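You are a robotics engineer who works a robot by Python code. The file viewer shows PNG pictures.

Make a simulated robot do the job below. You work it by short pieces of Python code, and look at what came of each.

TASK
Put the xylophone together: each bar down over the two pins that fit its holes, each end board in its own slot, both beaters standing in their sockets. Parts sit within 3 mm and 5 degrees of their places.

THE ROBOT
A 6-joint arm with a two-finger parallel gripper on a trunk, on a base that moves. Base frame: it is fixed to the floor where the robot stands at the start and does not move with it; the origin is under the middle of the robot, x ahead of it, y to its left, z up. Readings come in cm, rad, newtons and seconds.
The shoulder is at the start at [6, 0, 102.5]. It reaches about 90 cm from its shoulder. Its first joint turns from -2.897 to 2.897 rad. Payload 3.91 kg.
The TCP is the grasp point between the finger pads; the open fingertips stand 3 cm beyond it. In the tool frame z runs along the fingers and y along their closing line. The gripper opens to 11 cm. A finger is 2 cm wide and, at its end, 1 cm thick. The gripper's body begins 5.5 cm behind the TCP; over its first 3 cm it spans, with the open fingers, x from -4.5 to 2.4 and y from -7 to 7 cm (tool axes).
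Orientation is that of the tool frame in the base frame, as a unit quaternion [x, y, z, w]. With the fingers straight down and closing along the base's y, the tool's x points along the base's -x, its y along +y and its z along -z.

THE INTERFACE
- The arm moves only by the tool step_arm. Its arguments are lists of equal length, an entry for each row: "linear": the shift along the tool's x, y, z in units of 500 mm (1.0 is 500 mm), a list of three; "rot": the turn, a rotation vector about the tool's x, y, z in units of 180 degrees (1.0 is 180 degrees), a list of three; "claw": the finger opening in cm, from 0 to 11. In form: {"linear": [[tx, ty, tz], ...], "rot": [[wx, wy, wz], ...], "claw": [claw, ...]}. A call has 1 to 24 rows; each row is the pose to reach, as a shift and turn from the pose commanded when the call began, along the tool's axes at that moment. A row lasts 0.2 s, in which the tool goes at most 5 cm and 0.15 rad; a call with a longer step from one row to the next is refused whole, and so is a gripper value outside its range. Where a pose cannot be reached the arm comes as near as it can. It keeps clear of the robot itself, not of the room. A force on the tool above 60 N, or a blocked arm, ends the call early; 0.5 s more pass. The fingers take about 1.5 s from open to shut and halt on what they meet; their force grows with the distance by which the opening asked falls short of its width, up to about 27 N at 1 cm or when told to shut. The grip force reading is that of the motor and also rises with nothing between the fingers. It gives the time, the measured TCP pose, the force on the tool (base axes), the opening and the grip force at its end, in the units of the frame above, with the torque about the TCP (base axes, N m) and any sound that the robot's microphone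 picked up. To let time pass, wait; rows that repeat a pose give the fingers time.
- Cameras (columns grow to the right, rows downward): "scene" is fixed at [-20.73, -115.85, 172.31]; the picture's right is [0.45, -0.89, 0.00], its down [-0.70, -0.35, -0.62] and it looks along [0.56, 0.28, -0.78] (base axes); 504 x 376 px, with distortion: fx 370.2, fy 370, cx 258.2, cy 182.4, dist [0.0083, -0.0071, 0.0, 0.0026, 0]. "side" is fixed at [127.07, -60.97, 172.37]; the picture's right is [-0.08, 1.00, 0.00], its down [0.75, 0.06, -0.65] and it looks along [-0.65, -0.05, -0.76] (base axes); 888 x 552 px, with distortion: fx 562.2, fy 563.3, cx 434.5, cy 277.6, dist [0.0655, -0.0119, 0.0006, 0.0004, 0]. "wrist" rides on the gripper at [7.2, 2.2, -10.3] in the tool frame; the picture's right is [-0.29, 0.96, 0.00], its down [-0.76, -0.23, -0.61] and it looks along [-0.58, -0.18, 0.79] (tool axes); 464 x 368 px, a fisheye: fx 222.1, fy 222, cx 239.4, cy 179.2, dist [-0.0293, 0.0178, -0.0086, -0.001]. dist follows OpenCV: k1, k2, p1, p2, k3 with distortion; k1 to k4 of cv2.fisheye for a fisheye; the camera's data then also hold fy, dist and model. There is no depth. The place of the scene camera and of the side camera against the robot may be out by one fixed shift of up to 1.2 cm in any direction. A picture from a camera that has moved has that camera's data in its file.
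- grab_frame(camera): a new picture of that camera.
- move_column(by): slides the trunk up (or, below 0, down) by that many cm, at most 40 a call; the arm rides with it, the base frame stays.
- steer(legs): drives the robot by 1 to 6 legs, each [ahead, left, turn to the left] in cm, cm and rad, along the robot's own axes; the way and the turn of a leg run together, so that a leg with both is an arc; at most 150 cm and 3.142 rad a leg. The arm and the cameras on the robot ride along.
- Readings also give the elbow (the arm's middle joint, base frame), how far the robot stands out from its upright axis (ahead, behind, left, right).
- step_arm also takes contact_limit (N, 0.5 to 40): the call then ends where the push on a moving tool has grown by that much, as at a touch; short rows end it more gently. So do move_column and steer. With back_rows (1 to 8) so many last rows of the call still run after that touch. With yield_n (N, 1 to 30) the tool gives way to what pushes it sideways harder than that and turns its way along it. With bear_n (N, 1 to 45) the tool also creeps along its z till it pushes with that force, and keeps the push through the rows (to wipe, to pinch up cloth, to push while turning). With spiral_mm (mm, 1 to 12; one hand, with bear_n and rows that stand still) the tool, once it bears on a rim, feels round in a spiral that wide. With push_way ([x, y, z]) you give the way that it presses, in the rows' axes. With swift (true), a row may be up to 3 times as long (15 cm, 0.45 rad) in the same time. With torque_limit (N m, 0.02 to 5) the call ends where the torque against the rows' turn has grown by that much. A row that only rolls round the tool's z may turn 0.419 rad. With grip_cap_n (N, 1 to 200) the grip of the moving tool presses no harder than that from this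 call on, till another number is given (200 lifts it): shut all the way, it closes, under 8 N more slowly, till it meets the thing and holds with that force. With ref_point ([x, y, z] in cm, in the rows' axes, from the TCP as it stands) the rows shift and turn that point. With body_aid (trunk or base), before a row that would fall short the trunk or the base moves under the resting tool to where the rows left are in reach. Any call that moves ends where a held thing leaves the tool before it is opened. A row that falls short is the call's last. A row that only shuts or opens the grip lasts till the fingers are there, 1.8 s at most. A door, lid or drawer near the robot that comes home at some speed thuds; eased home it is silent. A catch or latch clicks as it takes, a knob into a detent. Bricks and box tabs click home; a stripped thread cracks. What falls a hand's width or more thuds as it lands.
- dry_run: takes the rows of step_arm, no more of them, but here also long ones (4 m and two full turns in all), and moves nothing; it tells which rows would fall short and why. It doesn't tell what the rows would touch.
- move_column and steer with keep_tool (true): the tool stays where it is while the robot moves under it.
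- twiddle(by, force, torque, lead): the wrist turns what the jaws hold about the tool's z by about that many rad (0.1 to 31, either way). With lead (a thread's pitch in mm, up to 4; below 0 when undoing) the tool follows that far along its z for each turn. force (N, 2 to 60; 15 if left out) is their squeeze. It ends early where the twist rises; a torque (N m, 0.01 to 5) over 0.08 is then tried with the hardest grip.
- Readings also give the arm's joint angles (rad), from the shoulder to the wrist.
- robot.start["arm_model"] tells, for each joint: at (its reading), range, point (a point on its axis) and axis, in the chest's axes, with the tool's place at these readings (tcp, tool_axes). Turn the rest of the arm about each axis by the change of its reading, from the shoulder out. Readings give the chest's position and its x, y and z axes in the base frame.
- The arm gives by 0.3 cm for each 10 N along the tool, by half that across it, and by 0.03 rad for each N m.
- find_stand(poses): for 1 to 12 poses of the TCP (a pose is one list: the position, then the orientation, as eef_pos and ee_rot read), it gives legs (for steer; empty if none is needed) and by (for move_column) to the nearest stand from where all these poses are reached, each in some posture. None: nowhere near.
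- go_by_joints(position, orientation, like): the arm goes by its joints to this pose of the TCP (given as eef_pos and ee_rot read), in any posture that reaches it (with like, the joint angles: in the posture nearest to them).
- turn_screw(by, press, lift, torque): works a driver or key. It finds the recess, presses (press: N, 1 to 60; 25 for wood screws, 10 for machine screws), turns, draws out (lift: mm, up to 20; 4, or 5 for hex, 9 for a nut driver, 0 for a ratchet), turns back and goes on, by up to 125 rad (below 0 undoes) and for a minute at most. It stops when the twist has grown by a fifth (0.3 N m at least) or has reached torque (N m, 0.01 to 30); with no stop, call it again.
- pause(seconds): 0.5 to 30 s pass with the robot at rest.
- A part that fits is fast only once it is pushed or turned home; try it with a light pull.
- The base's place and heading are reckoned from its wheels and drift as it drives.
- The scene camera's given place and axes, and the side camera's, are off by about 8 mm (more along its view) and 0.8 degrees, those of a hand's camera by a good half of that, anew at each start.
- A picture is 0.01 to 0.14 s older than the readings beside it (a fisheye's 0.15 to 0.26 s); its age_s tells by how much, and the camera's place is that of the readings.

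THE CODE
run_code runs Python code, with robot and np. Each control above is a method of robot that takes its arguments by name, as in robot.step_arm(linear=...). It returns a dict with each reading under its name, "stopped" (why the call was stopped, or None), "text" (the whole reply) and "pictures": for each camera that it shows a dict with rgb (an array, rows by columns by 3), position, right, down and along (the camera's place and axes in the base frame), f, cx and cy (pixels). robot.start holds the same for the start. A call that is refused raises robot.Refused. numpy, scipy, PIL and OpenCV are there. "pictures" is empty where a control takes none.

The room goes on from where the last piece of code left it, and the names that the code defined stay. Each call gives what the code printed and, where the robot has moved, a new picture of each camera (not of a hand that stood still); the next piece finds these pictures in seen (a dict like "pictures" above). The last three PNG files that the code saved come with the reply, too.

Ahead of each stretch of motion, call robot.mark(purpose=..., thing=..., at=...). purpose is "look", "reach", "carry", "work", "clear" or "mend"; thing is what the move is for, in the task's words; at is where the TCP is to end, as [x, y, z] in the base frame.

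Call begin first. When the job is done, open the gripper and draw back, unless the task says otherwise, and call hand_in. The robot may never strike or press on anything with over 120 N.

Request:
begin()

```text
The code runs in /workdir/runs/start0.
time: 0.0
eef_pos: [46.34, -6.37, 103.94]
ee_rot: [0.0, 1.0, 0.0, 0.0]
ft_force: [-0.3, 0.1, 0.3]
moment: [0.0, 0.03, 0.0]
grip_width: 11.01
gripper_force: 0.1
joint angles: [0.157, 0.347, 0.0, 1.534, 0.0, 1.26, -0.157]
elbow: [15.44, -1.36, 137.59]
trunk travel left (down, up): [-46.5, 12.5]
robot x, y, heading: [-0.12, -0.14, -0.005]
stands out: [50.7, 29.6, 29.6, 29.6]
chest position: [-0.01, 0.07, 102.6]
chest axes: [[1.0, 0.0, -0.0005], [0.0, 1.0, -0.0003], [0.0005, 0.0003, 1.0]]
at 0 s; pictures: scene, wrist, side
```

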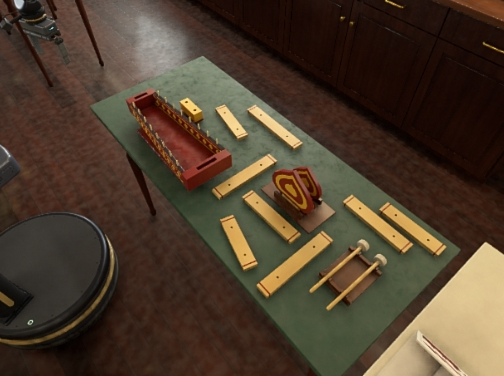

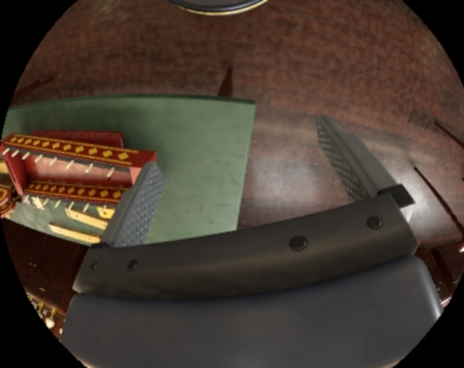

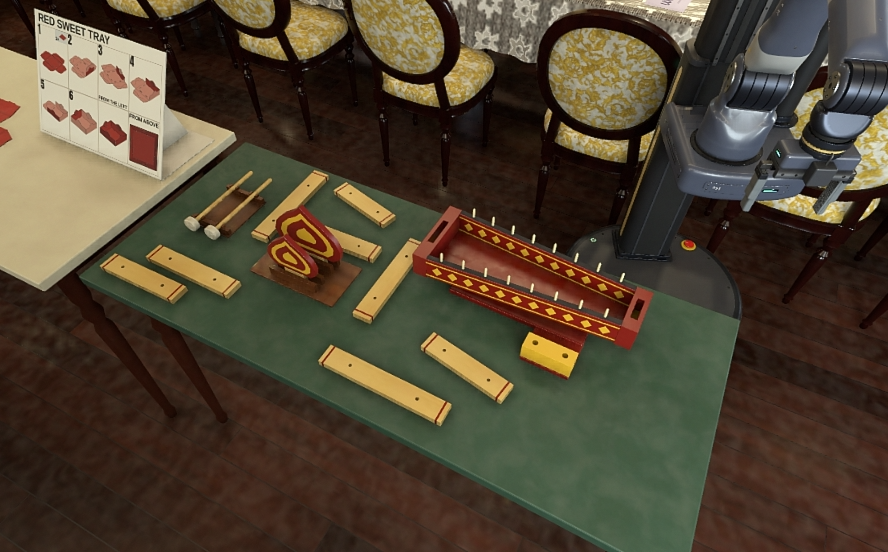

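```python
import cv2, os
from PIL import Image
print(robot.start.keys())
for k,v in robot.start.items():
    if k!='pictures': print(k, v)
for c,p in robot.start['pictures'].items():
    print(c, {k:(v if k!='rgb' else v.shape) for k,v in p.items()})
print(os.getcwd(), os.listdir('.'))
print([m for m in dir(robot) if not m.startswith('_')])
def crop(img, box, s, name):
    x0,y0,x1,y1=box
    im=cv2.resize(img[y0:y1,x0:x1],None,fx=s,fy=s,interpolation=cv2.INTER_CUBIC)
    Image.fromarray(im).save(name)
P0=robot.start['pictures']
crop(P0['side']['rgb'],(400,190,670,390),5,'a.png')
crop(P0['side']['rgb'],(90,150,430,340),4,'b.png')
crop(P0['scene']['rgb'],(110,70,460,330),4,'c.png')
```

```text
dict_keys(['stopped', 'text', 'time', 'eef_pos', 'ee_rot', 'ft_force', 'moment', 'grip_width', 'gripper_force', 'joint angles', 'elbow', 'trunk travel left (down, up)', 'robot x, y, heading', 'stands out', 'chest position', 'chest axes', 'pictures', 'arm_model'])
stopped None
text time: 0.0
eef_pos: [46.34, -6.37, 103.94]
ee_rot: [0.0, 1.0, 0.0, 0.0]
ft_force: [-0.3, 0.1, 0.3]
moment: [0.0, 0.03, 0.0]
grip_width: 11.01
gripper_force: 0.1
joint angles: [0.157, 0.347, 0.0, 1.534, 0.0, 1.26, -0.157]
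elbow: [15.44, -1.36, 137.59]
trunk travel left (down, up): [-46.5, 12.5]
robot x, y, heading: [-0.12, -0.14, -0.005]
stands out: [50.7, 29.6, 29.6, 29.6]
chest position: [-0.01, 0.07, 102.6]
chest axes: [[1.0, 0.0, -0.0005], [0.0, 1.0, -0.0003], [0.0005, 0.0003, 1.0]]
time 0.0
eef_pos [46.34, -6.37, 103.94]
ee_rot [0.0, 1.0, 0.0, 0.0]
ft_force [-0.3, 0.1, 0.3]
moment [0.0, 0.03, 0.0]
grip_width 11.01
gripper_force 0.1
joint angles [0.157, 0.347, 0.0, 1.534, 0.0, 1.26, -0.157]
elbow [15.44, -1.36, 137.59]
trunk travel left (down, up) [-46.5, 12.5]
robot x, y, heading [-0.12, -0.14, -0.005]
stands out [50.7, 29.6, 29.6, 29.6]
chest position [-0.01, 0.07, 102.6]
chest axes [[1.0, 0.0, -0.0005], [0.0, 1.0, -0.0003], [0.0005, 0.0003, 1.0]]
arm_model {'at': [0.15638, 0.34767, 0.0, 1.53397, 0.0, 1.25995, -0.15638], 'range': [[-2.86234, 2.86234], [-1.46608, 2.05949], [0.0, 0.0], [0.03491, 2.6529], [-2.86234, 2.86234], [-2.00713, 2.00713], [-3.00197, 3.00197]], 'point': [[5.95, -0.03, -16.54], [5.95, -0.03, 0.02], [9.62, -0.61, 10.29], [15.39, -1.53, 35.27], [24.6, -2.98, 29.13], [46.09, -6.37, 22.15], [46.1, -6.37, 15.15]], 'axis': [[0.0005, 0.0003, -1.0], [0.1558, 0.9878, 0.0004], [0.0, 0.0, 0.0], [0.1558, 0.9878, 0.0004], [0.9406, -0.1482, -0.3055], [0.1558, 0.9878, 0.0004], [0.0005, 0.0003, -1.0]], 'slides': [False, False, False, False, False, False, False], 'tcp': [46.1, -6.36, 1.65], 'tool_axes': [[-1.0, 0.0, -0.0005], [0.0, 1.0, 0.0003], [0.0005, 0.0003, -1.0]]}
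scene {'position': array([ -20.73, -115.85,  172.31]), 'right': array([ 0.4519, -0.8921,  0.    ]), 'down': array([-0.6983, -0.3537, -0.6223]), 'along': array([ 0.5551,  0.2812, -0.7828]), 'f': 370.2, 'cx': 258.2, 'cy': 182.4, 'fy': 370.0, 'dist': array([ 0.0083, -0.0071,  0.    ,  0.0026,  0.    ]), 'model': 'radial', 'age_s': 0.08, 'rgb': (376, 504, 3)}
wrist {'position': array([ 39.08,  -4.03, 114.49]), 'right': array([ 2.898e-01,  9.571e-01, -4.000e-04]), 'down': array([ 0.7596, -0.2298,  0.6084]), 'along': array([ 0.5822, -0.1766, -0.7936]), 'f': 222.1, 'cx': 239.4, 'cy': 179.2, 'fy': 222.0, 'dist': array([-0.0293,  0.0178, -0.0086, -0.001 ]), 'model': 'fisheye', 'age_s': 0.183, 'rgb': (368, 464, 3)}
side {'position': array([127.07, -60.97, 172.37]), 'right': array([-0.0785,  0.9969,  0.    ]), 'down': array([ 0.7538,  0.0594, -0.6544]), 'along': array([-0.6524, -0.0514, -0.7561]), 'f': 562.2, 'cx': 434.5, 'cy': 277.6, 'fy': 563.3, 'dist': array([ 0.0655, -0.0119,  0.0006,  0.0004,  0.    ]), 'model': 'radial', 'age_s': 0.09, 'rgb': (552, 888, 3)}
/workdir/runs/start0 ['now.json', '.link', '.new', '.mark', '.shown', 'printed.txt', 'pics']
['Refused', 'start']
at 0 s; pictures: a.png, b.png, c.png
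```

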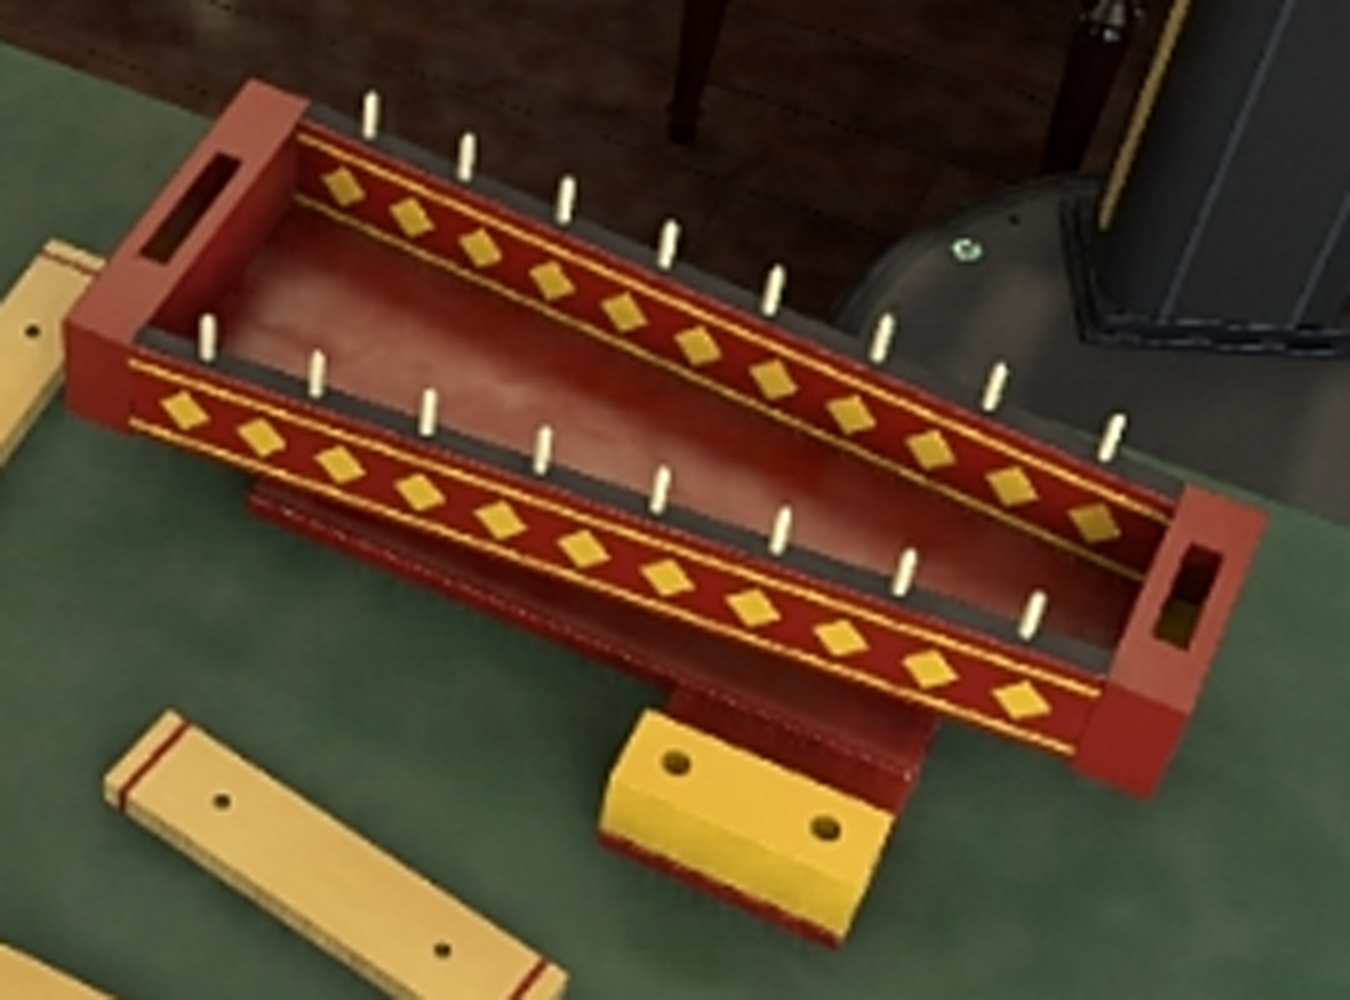

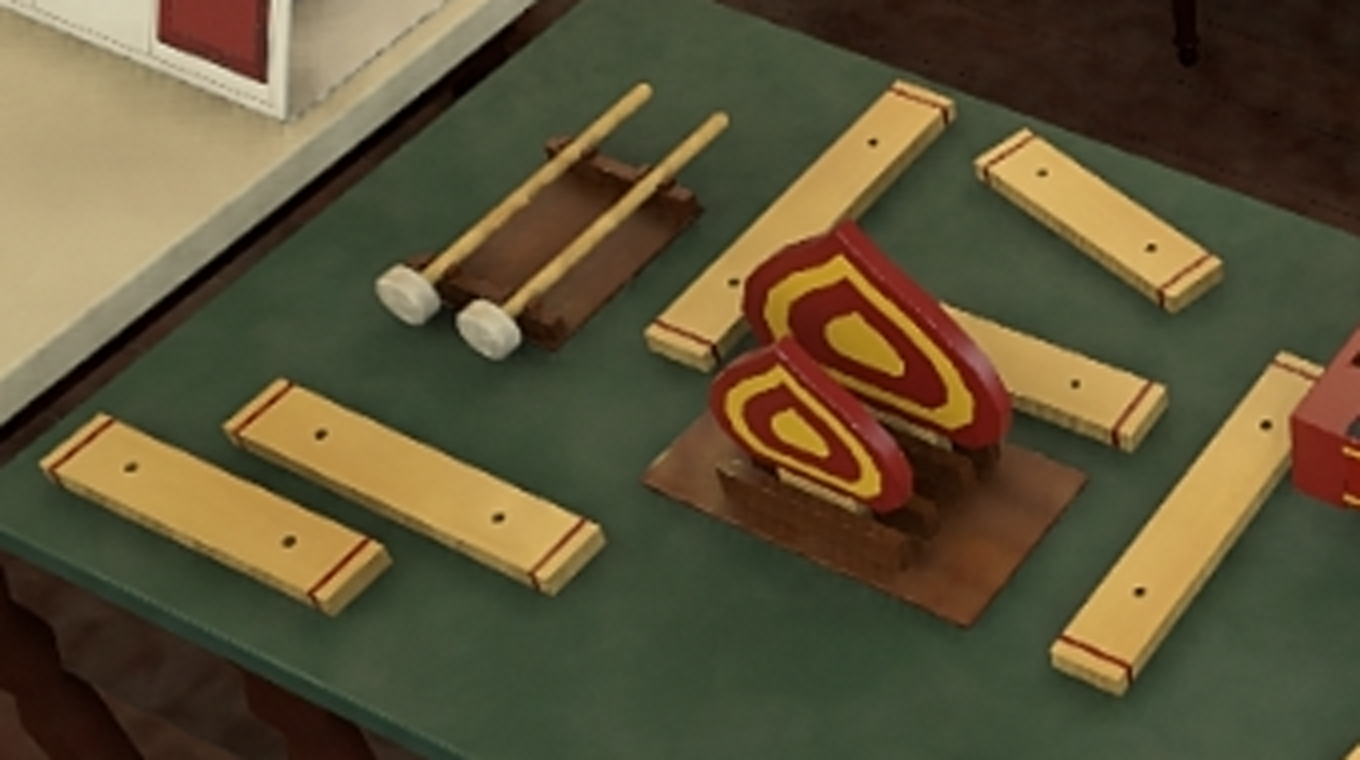

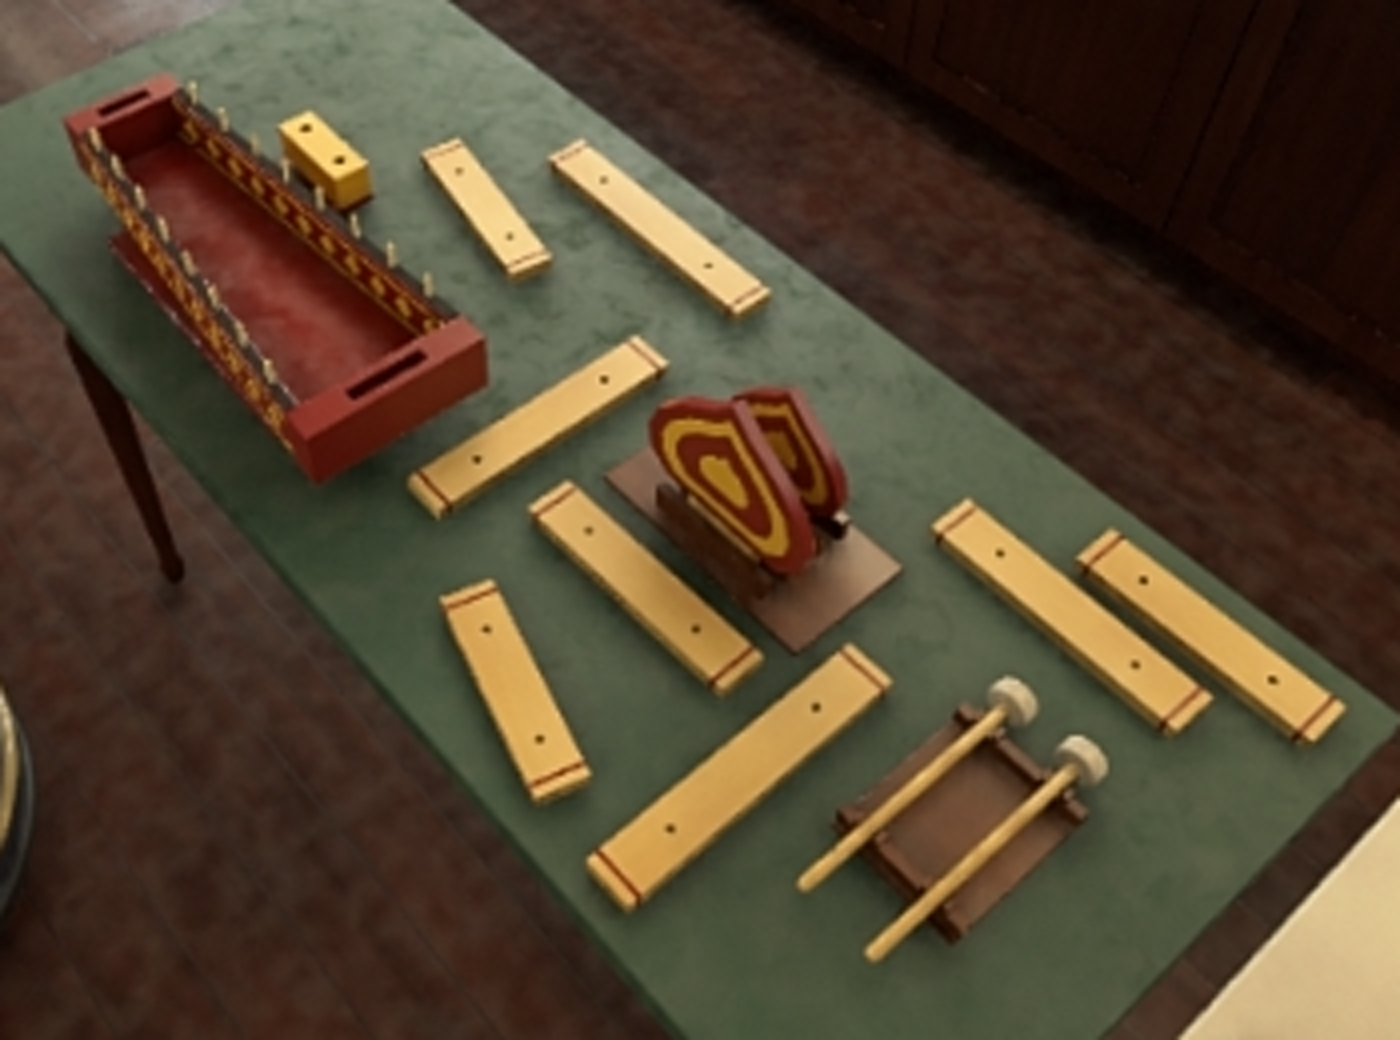

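```python
from scipy.spatial.transform import Rotation as Rot
from scipy.optimize import least_squares
np.set_printoptions(precision=3,suppress=True,linewidth=160)
def grab(cam,n=1):
    acc=None
    for i in range(n):
        r=robot.grab_frame(camera=cam)
        p=r['pictures'][cam]
        acc=p['rgb'].astype(np.float32) if acc is None else acc+p['rgb']
    q=dict(p); q['f32']=acc/n; q['rgb']=np.clip(acc/n+0.5,0,255).astype(np.uint8)
    q['reply']={k:v for k,v in r.items() if k!='pictures'}
    return q
S0=grab('side',8); C0=grab('scene',8); W0=grab('wrist',8)
print(S0['reply'])
print(np.abs(S0['f32']-P0['side']['rgb']).mean(), np.abs(C0['f32']-P0['scene']['rgb']).mean(), np.abs(W0['f32']-P0['wrist']['rgb']).mean())
crop(W0['rgb'],(0,0,464,368),3,'a.png')
crop(S0['rgb'],(0,0,888,552),2,'b.png')
crop(C0['rgb'],(0,0,504,376),3,'c.png')
```

```text
{'stopped': None, 'text': 'taken', 'taken': ''}
0.7988407 0.64505655 6.5493603
at 0 s; pictures: a.png, b.png, c.png
```

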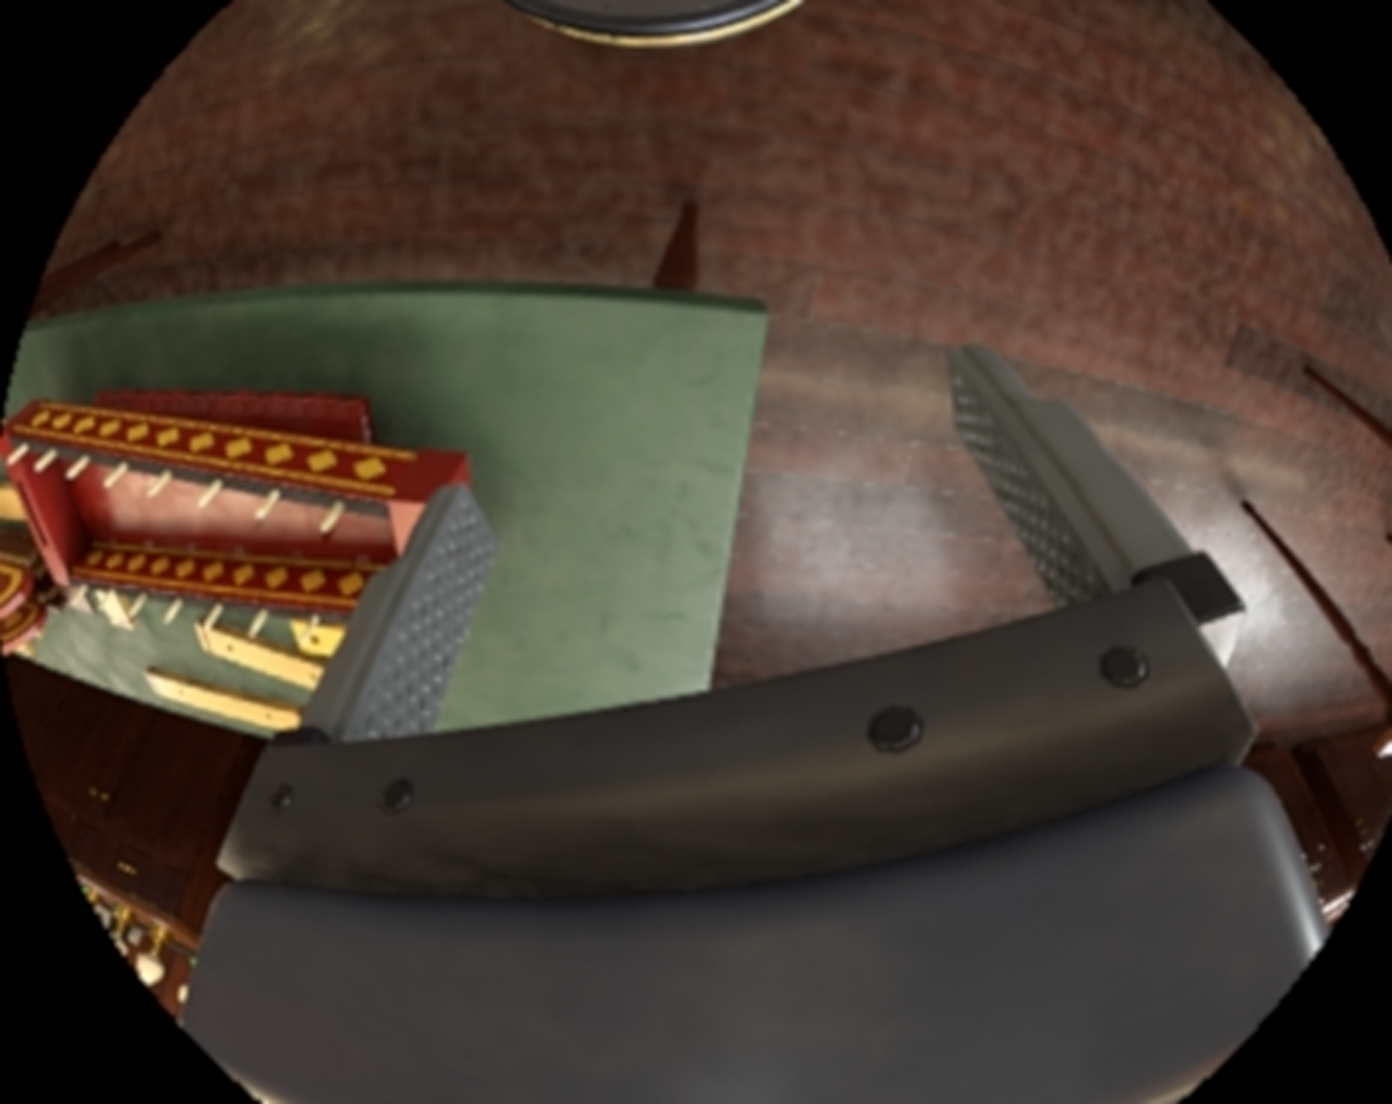

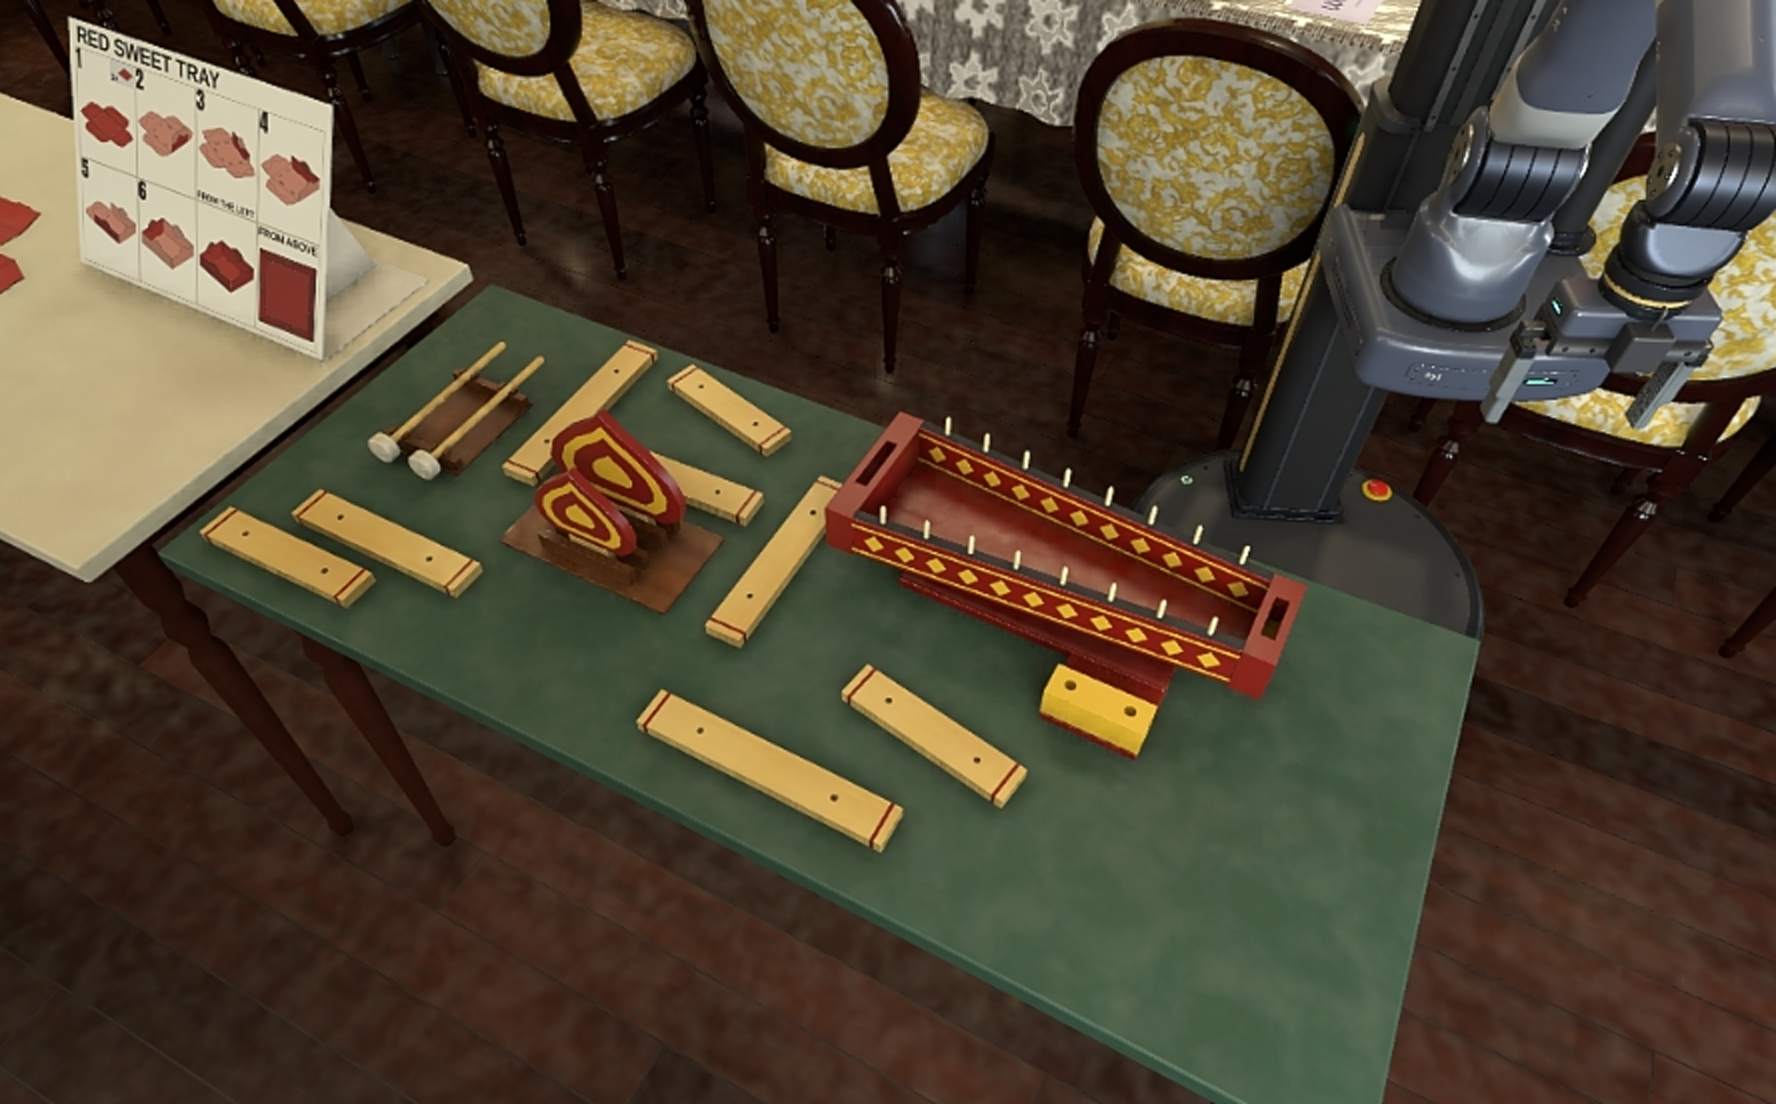

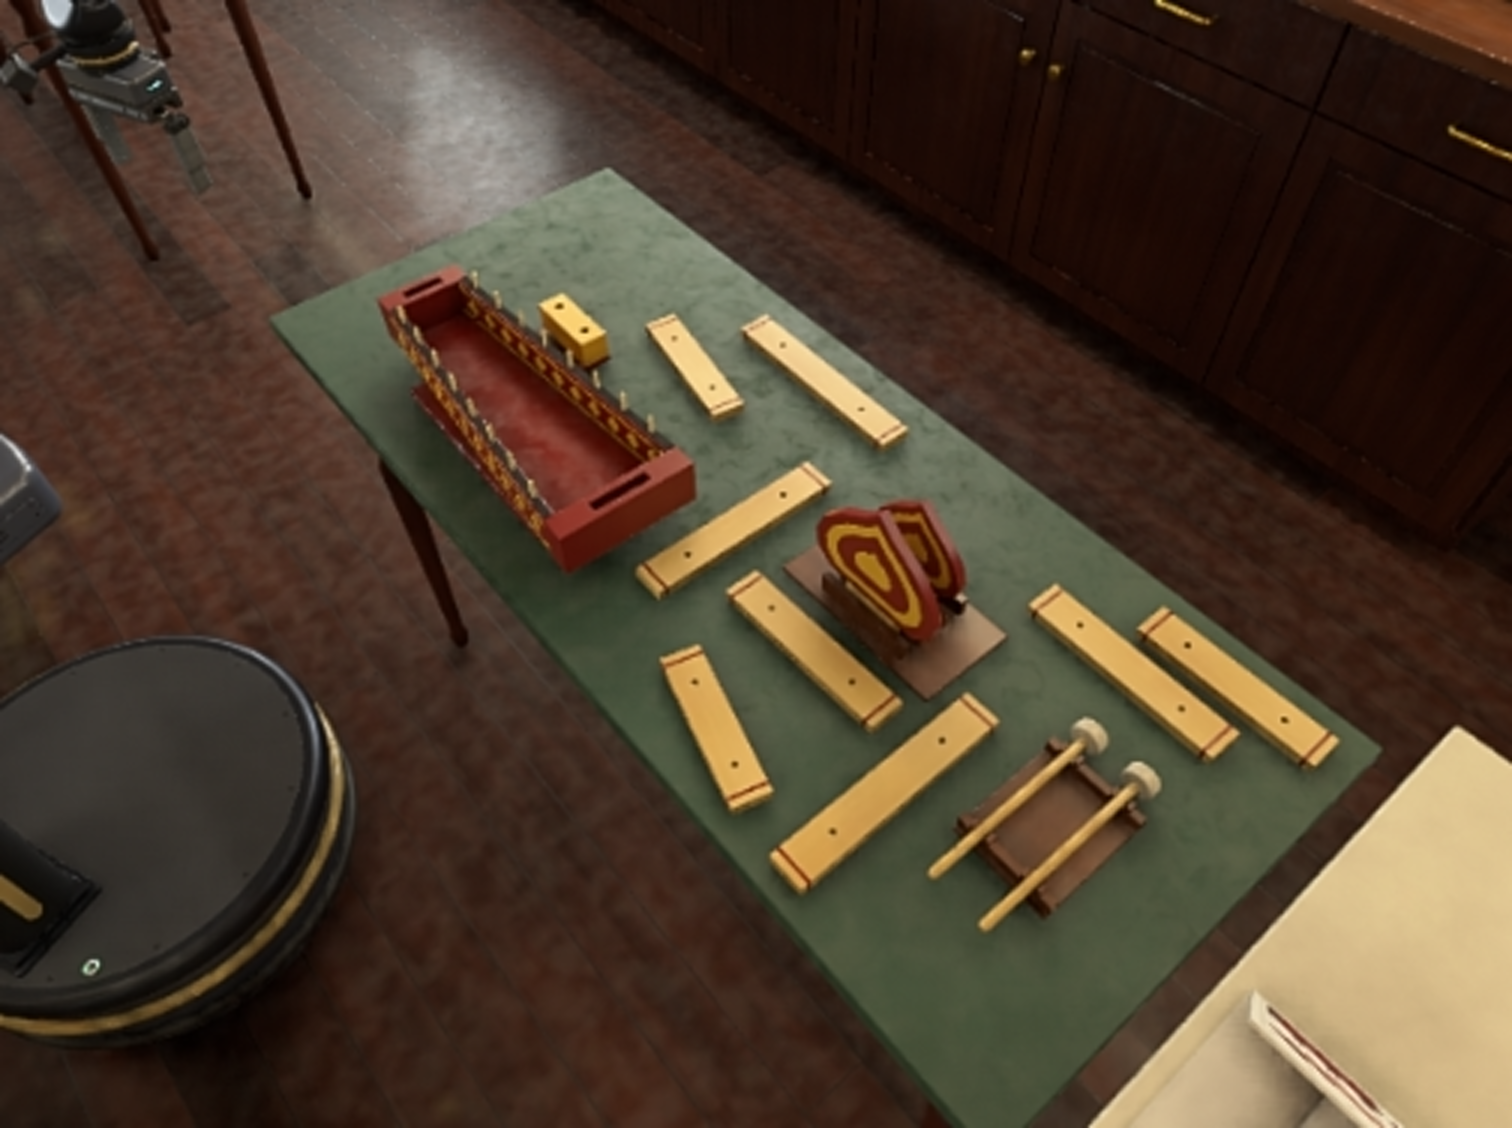

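```python
lib = r'''
import numpy as np, cv2
from PIL import Image
from scipy.spatial.transform import Rotation as Rot
from scipy.optimize import least_squares
def camR(p):
    R=np.array([p['right'],p['down'],p['along']],float).T
    u,s,vt=np.linalg.svd(R); return u@vt
def mkcam(p):
    return dict(R=camR(p),t=np.array(p['position'],float),fx=p['f'],fy=p['fy'],cx=p['cx'],cy=p['cy'],dist=np.array(p['dist'],float),model=p['model'])
def projc(c,Q):
    Q=np.atleast_2d(Q)
    d=c['dist']
    if c['model']=='fisheye':
        r=np.hypot(Q[:,0],Q[:,1]); th=np.arctan2(r,Q[:,2])
        td=th*(1+d[0]*th**2+d[1]*th**4+d[2]*th**6+d[3]*th**8)
        s=td/np.maximum(r,1e-12); x=Q[:,0]*s; y=Q[:,1]*s
    else:
        a=Q[:,0]/Q[:,2]; b=Q[:,1]/Q[:,2]; r2=a*a+b*b
        k=1+d[0]*r2+d[1]*r2**2+d[4]*r2**3
        x=a*k+2*d[2]*a*b+d[3]*(r2+2*a*a); y=b*k+d[2]*(r2+2*b*b)+2*d[3]*a*b
    return np.stack([x*c['fx']+c['cx'],y*c['fy']+c['cy']],1)
def proj(c,X):
    X=np.atleast_2d(np.array(X,float))
    return projc(c,(X-c['t'])@c['R'])
def ray(c,uv):
    uv=np.atleast_2d(np.array(uv,float)); d=c['dist']
    x=(uv[:,0]-c['cx'])/c['fx']; y=(uv[:,1]-c['cy'])/c['fy']
    if c['model']=='fisheye':
        td=np.hypot(x,y); th=td.copy()
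        for i in range(20):
            f=th*(1+d[0]*th**2+d[1]*th**4+d[2]*th**6+d[3]*th**8)-td
            th=th-f/(1+3*d[0]*th**2+5*d[1]*th**4+7*d[2]*th**6+9*d[3]*th**8)
        s=np.sin(th)/np.maximum(td,1e-12)
        v=np.stack([x*s,y*s,np.cos(th)],1)
    else:
        a=x.copy(); b=y.copy()
        for i in range(30):
            r2=a*a+b*b; k=1+d[0]*r2+d[1]*r2**2+d[4]*r2**3
            a,b=(x-2*d[2]*a*b-d[3]*(r2+2*a*a))/k,(y-d[2]*(r2+2*b*b)-2*d[3]*a*b)/k
        v=np.stack([a,b,np.ones_like(a)],1); v/=np.linalg.norm(v,axis=1)[:,None]
    return v@c['R'].T
def onz(c,uv,z):
    v=ray(c,uv); s=(z-c['t'][2])/v[:,2]
    return c['t']+v*s[:,None]
def tri(cs,uvs):
    A=np.zeros((3,3)); b=np.zeros(3)
    for c,uv in zip(cs,uvs):
        v=ray(c,uv)[0]; M=np.eye(3)-np.outer(v,v); A+=M; b+=M@c['t']
    X=np.linalg.solve(A,b)
    return X,[ (proj(c,X)[0]-np.array(uv)).round(2) for c,uv in zip(cs,uvs)]
def adj(c,d):
    c=dict(c); c['R']=c['R']@Rot.from_rotvec(d[3:6]).as_matrix(); c['t']=c['t']+d[:3]; return c
def blob(img,uv,rad=4,sign=-1,ch=None):
    g=img.astype(np.float32); g=g.mean(2) if ch is None else g[...,ch]
    u,v=uv
    for it in range(5):
        x0=int(round(u)); y0=int(round(v))
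        R=int(np.ceil(rad))+2
        yy,xx=np.mgrid[y0-R:y0+R+1,x0-R:x0+R+1]
        w=g[y0-R:y0+R+1,x0-R:x0+R+1]
        rr=np.hypot(xx-u,yy-v)
        bg=np.median(w[(rr>rad-0.5)&(rr<rad+1.5)])
        d=np.clip(sign*(w-bg),0,None)*(rr<=rad)
        d=np.clip(d-0.15*d.max(),0,None)
        u=(d*xx).sum()/d.sum(); v=(d*yy).sum()/d.sum()
    return np.array([u,v])
def view(img,box,s,name,pts=None,lines=None,grid=0,gain=1.0):
    x0,y0,x1,y1=[int(b) for b in box]
    x0=max(x0,0); y0=max(y0,0)
    src=np.clip(img[y0:y1,x0:x1].astype(np.float32)*gain,0,255)
    im=np.clip(cv2.resize(src,None,fx=s,fy=s,interpolation=cv2.INTER_CUBIC),0,255).astype(np.uint8).copy()
    f=lambda p:(int(round(((p[0]-x0+0.5)*s-0.5)*16)),int(round(((p[1]-y0+0.5)*s-0.5)*16)))
    if grid:
        for x in range((x0//grid+1)*grid,x1,grid):
            X=int((x-x0+0.5)*s); cv2.line(im,(X,0),(X,10),(255,255,255),1); cv2.putText(im,str(x),(X-12,22),0,0.4,(255,255,255),1)
        for y in range((y0//grid+1)*grid,y1,grid):
            Y=int((y-y0+0.5)*s); cv2.line(im,(0,Y),(10,Y),(255,255,255),1); cv2.putText(im,str(y),(12,Y+4),0,0.4,(255,255,255),1)
    if lines is not None:
        for L in lines:
            for a,b in zip(L[:-1],L[1:]): cv2.line(im,f(a),f(b),(0,255,255),1,cv2.LINE_AA,4)
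    if pts is not None:
        for p in pts: cv2.circle(im,f(p),2*16,(0,80,255),-1,cv2.LINE_AA,4)
    if name: Image.fromarray(im).save(name)
    return im
def unz(box,s,p):
    return np.array([(p[0]+0.5)/s-0.5+box[0],(p[1]+0.5)/s-0.5+box[1]])
'''
open('lib.py','w').write(lib); exec(lib)
cS=mkcam(S0); cC=mkcam(C0); cW0=mkcam(W0)
# holes: side (2x picture), scene (3x picture)
hs={'A':[((888,700),(712,387)),((977,760),(674,338))],
    'B':[((700,730),(861,409)),((834,798),(783,345))],
    'C':[((813,512),(688,554)),((749,596),(783,495))],
    'D':[(None,(852,682)),((717,492),(771,608))],
    'E':[((701,387),(734,764)),((756,424),(695,682))],
    'F':[((616,371),(833,831)),((547,441),(942,741))],
    'G':[((340,517),(1181,709)),((429,559),(1080,625))],
    'H':[((245,534),(1284,720)),((324,571),(1187,645))]}
HO={}
for k,l in hs.items():
    HO[k]=[]
    for a,b in l:
        ua=None if a is None else blob(S0['f32'],unz((0,0),2,a),3 if k!='F' else 2.5)
        ub=blob(C0['f32'],unz((0,0),3,b),2.5)
        HO[k].append((ua,ub))
        if ua is not None: print(k,ua,ub,*tri([cS,cC],[ua,ub]))
```

```text
A [443.958 349.813] [236.963 128.667] [ 64.74  -63.919  78.475] [array([ 0.38, -0.14]), array([0.22, 0.05])]
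A [488.057 379.636] [224.338 112.343] [ 70.656 -55.1    78.245] [array([ 0.3 , -0.12]), array([0.15, 0.04])]
B [349.693 364.882] [286.606 135.982] [ 69.556 -81.81   78.446] [array([ 1.17, -0.29]), array([0.64, 0.05])]
B [416.557 398.489] [260.458 114.566] [ 75.701 -68.173  78.327] [array([ 1.04, -0.33]), array([0.53, 0.09])]
C [406.071 255.777] [228.71  184.402] [ 40.457 -74.262  78.971] [array([ 0.06, -0.02]), array([0.04, 0.01])]
C [374.432 297.517] [260.542 164.462] [ 52.861 -79.575  78.765] [array([ 0.5 , -0.14]), array([0.33, 0.05])]
D [358.44  245.529] [256.727 202.229] [ 38.211 -85.523  79.083] [array([ 0.16, -0.04]), array([0.12, 0.02])]
E [350.169 192.793] [244.452 254.365] [ 20.611 -90.584  79.457] [array([-0.12,  0.03]), array([-0.11, -0.02])]
E [377.295 211.523] [231.168 226.827] [ 26.769 -82.863  79.344] [array([-0.15,  0.05]), array([-0.13, -0.02])]
F [307.746 185.172] [277.143 276.712] [  18.73  -101.589   79.597] [array([ 0.37, -0.06]), array([0.35, 0.04])]
F [272.97  220.228] [313.52 246.4 ] [  31.759 -106.939   79.337] [array([ 0.86, -0.09]), array([0.71, 0.03])]
G [169.755 258.195] [393.397 235.729] [  45.573 -126.215   79.182] [array([1.76, 0.05]), array([ 1.28, -0.09])]
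G [214.135 279.034] [359.542 207.848] [  50.667 -114.627   79.06 ] [array([ 1.61, -0.07]), array([ 1.1 , -0.05])]
H [122.276 266.461] [427.682 239.55 ] [  48.805 -135.267   79.178] [array([2.23, 0.17]), array([ 1.58, -0.17])]
H [161.855 284.924] [395.419 214.604] [  53.175 -124.957   79.07 ] [array([1.88, 0.04]), array([ 1.25, -0.12])]
at 0 s; pictures: none, as the robot has not moved
```

```python
view(S0['f32'],(405,195,545,315),9,'a.png',grid=10)
view(S0['f32'],(510,225,660,385),8,'b.png',grid=10)
view(C0['f32'],(115,80,245,200),10,'c.png',grid=10,gain=1.3)
```

```text
at 0 s; pictures: a.png, b.png, c.png
```

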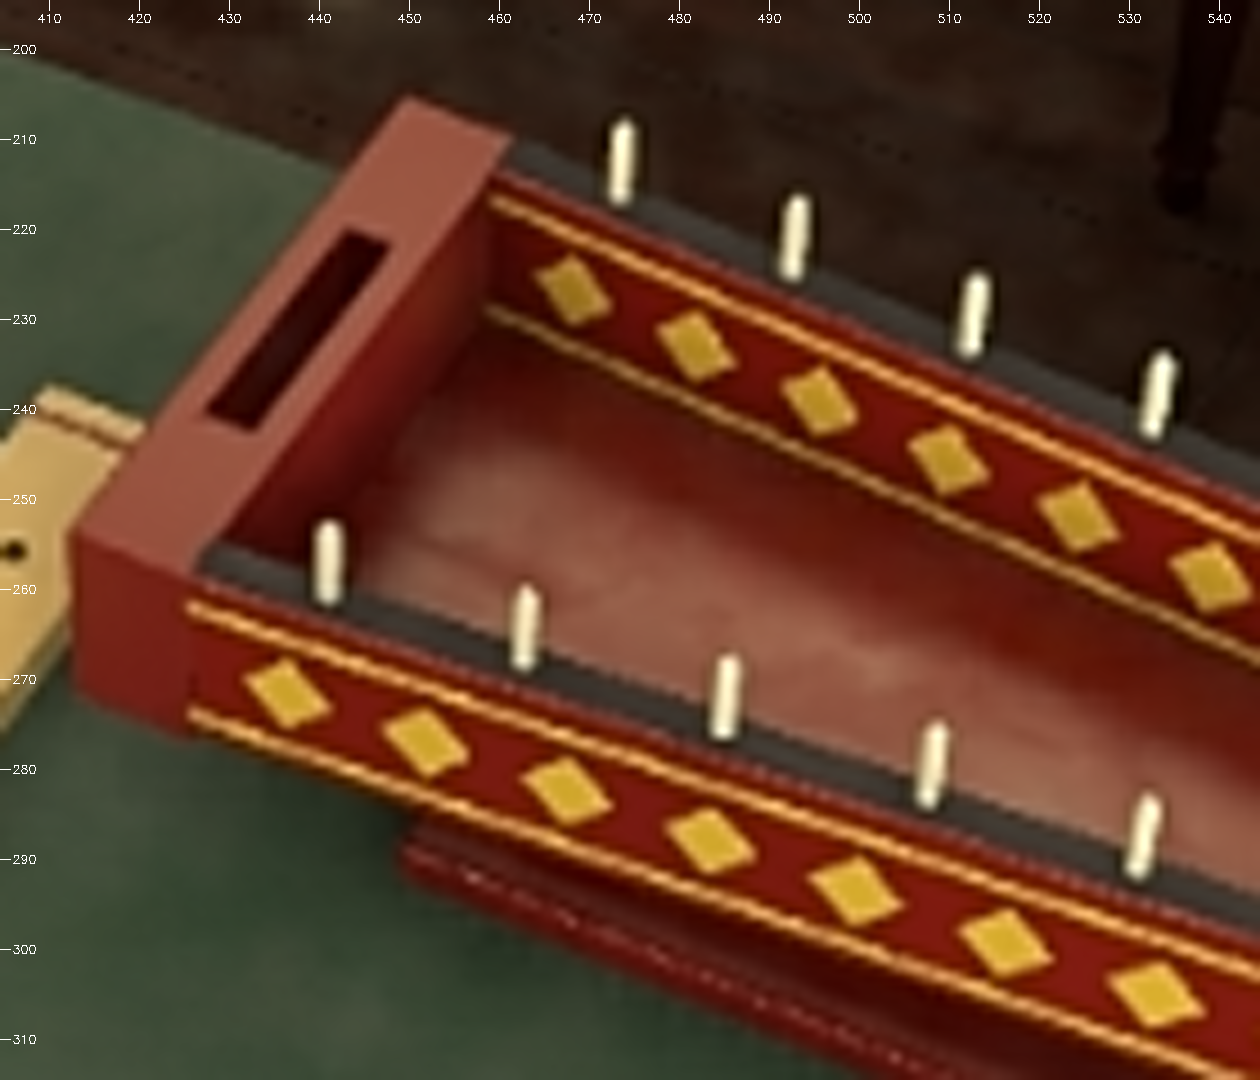

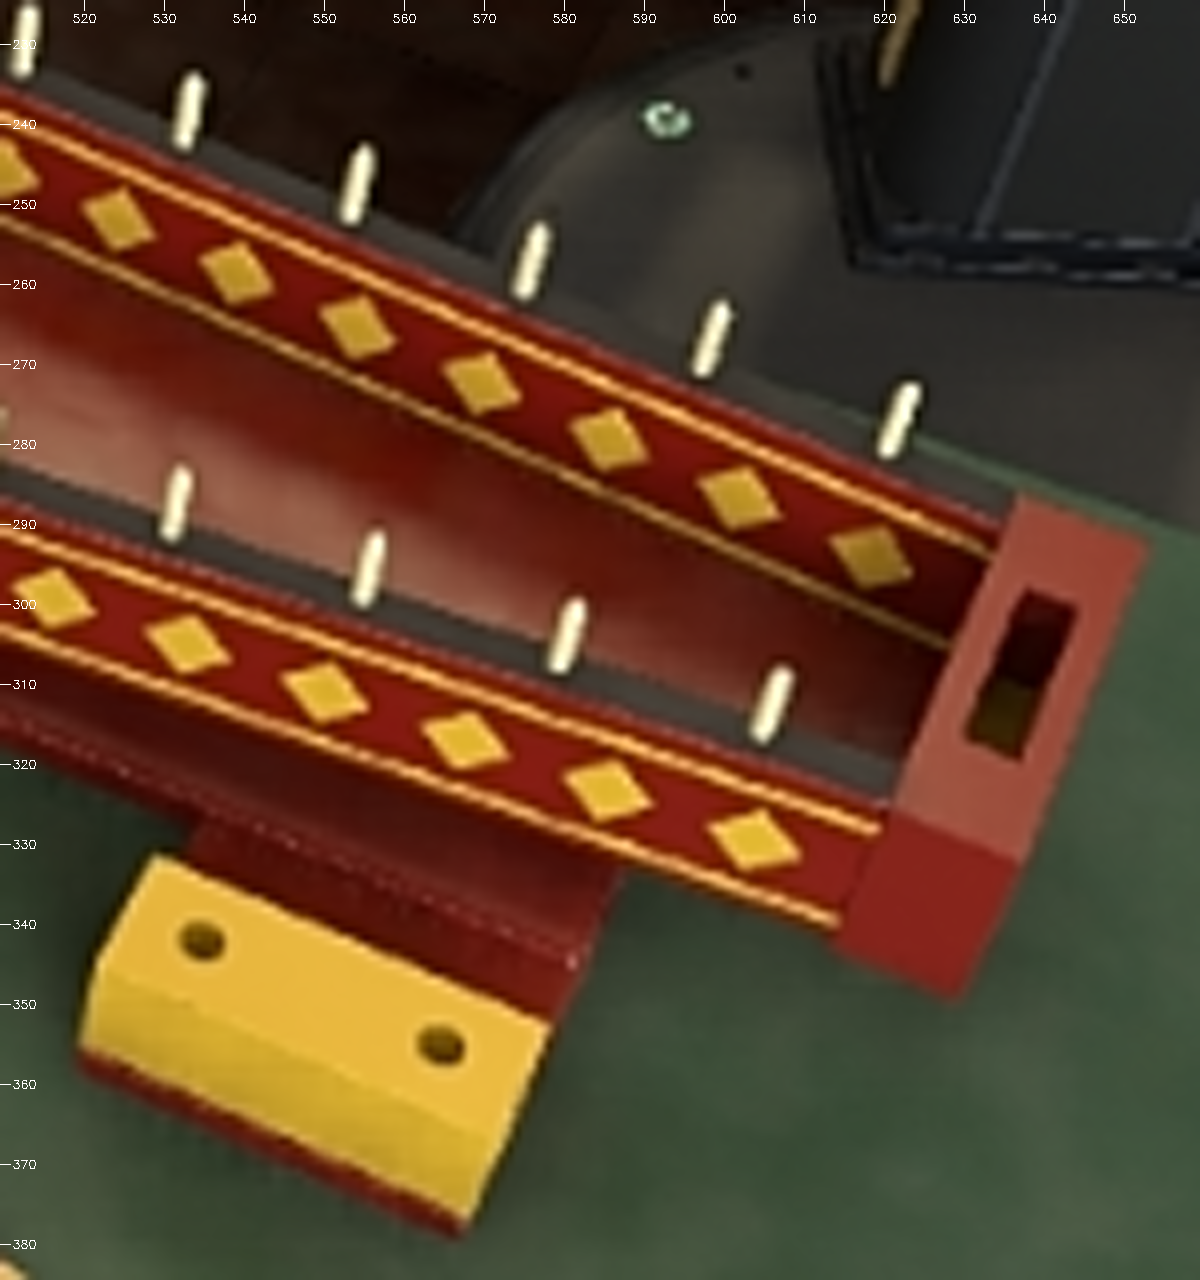

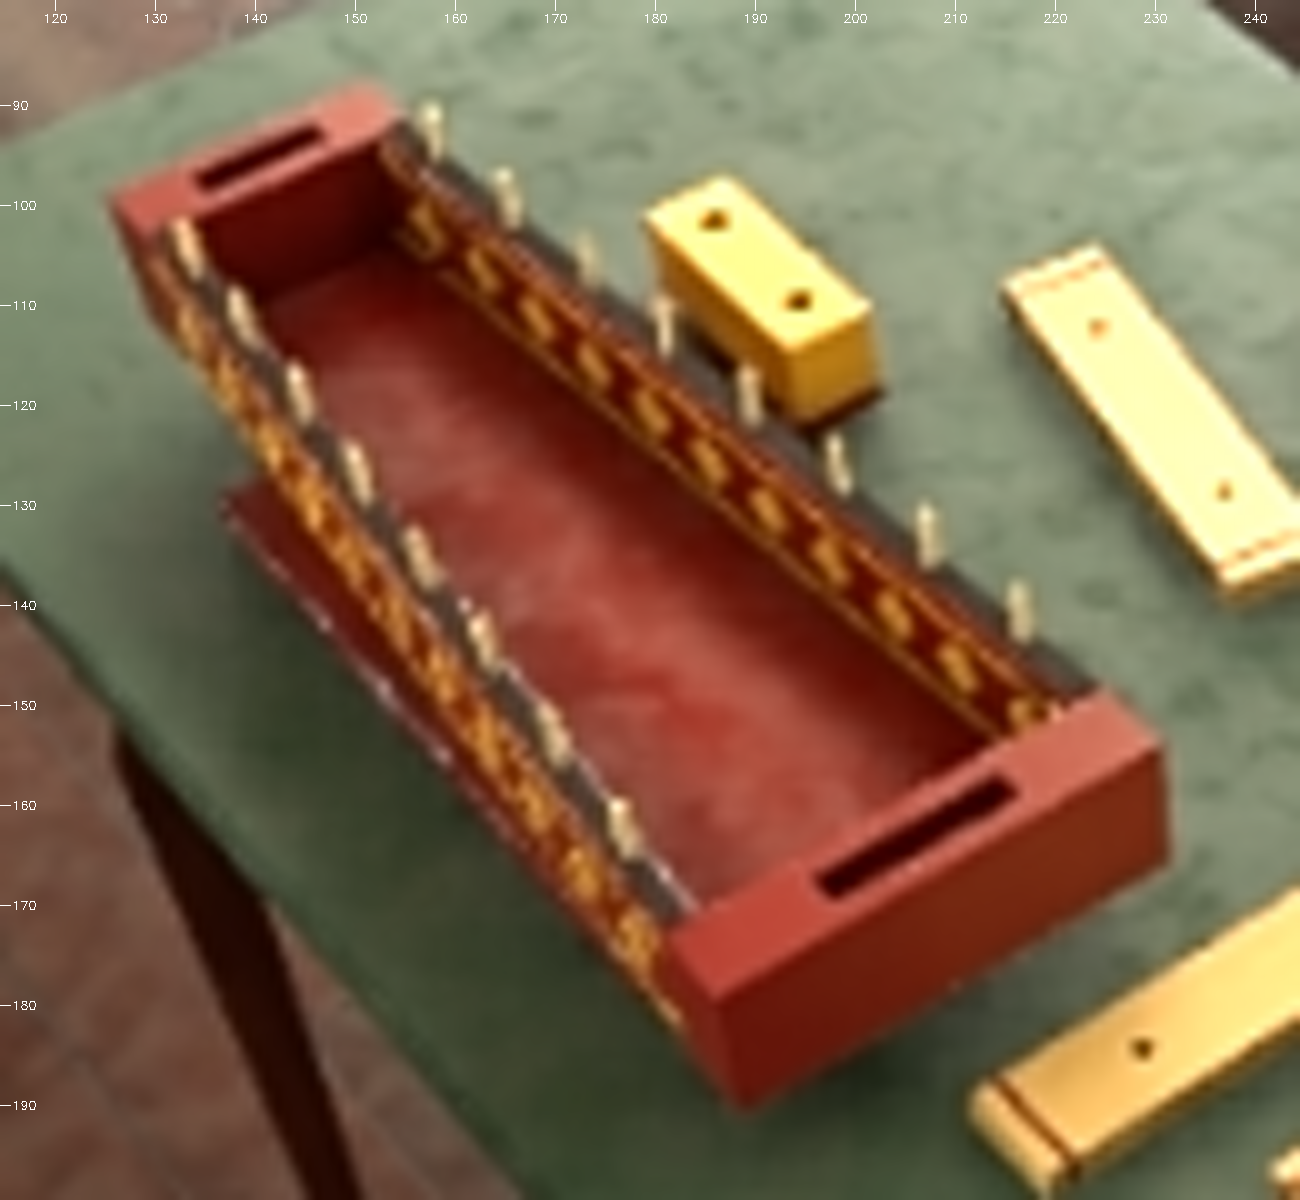

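```python
a=view(S0['f32'],(730,110,870,225),7,None,grid=10,gain=1.4)
b=view(C0['f32'],(0,0,80,75),11,None,grid=10,gain=1.8)
H=max(a.shape[0],b.shape[0]); pad=lambda i,H:np.pad(i,((0,H-i.shape[0]),(0,0),(0,0)))
Image.fromarray(np.hstack([pad(a,H),pad(b,H)])).save('a.png')
a=view(S0['f32'],(245,198,370,312),8,None,grid=10,gain=1.4)
b=view(C0['f32'],(255,158,340,238),11,None,grid=10,gain=1.4)
H=max(a.shape[0],b.shape[0])
Image.fromarray(np.hstack([pad(a,H),pad(b,H)])).save('b.png')
a=view(S0['f32'],(175,162,280,248),9,None,grid=10,gain=1.3)
b=view(C0['f32'],(302,230,395,318),10,None,grid=10,gain=1.3)
H=max(a.shape[0],b.shape[0])
Image.fromarray(np.hstack([pad(a,H),pad(b,H)])).save('c.png')
```

```text
at 0 s; pictures: a.png, b.png, c.png
```

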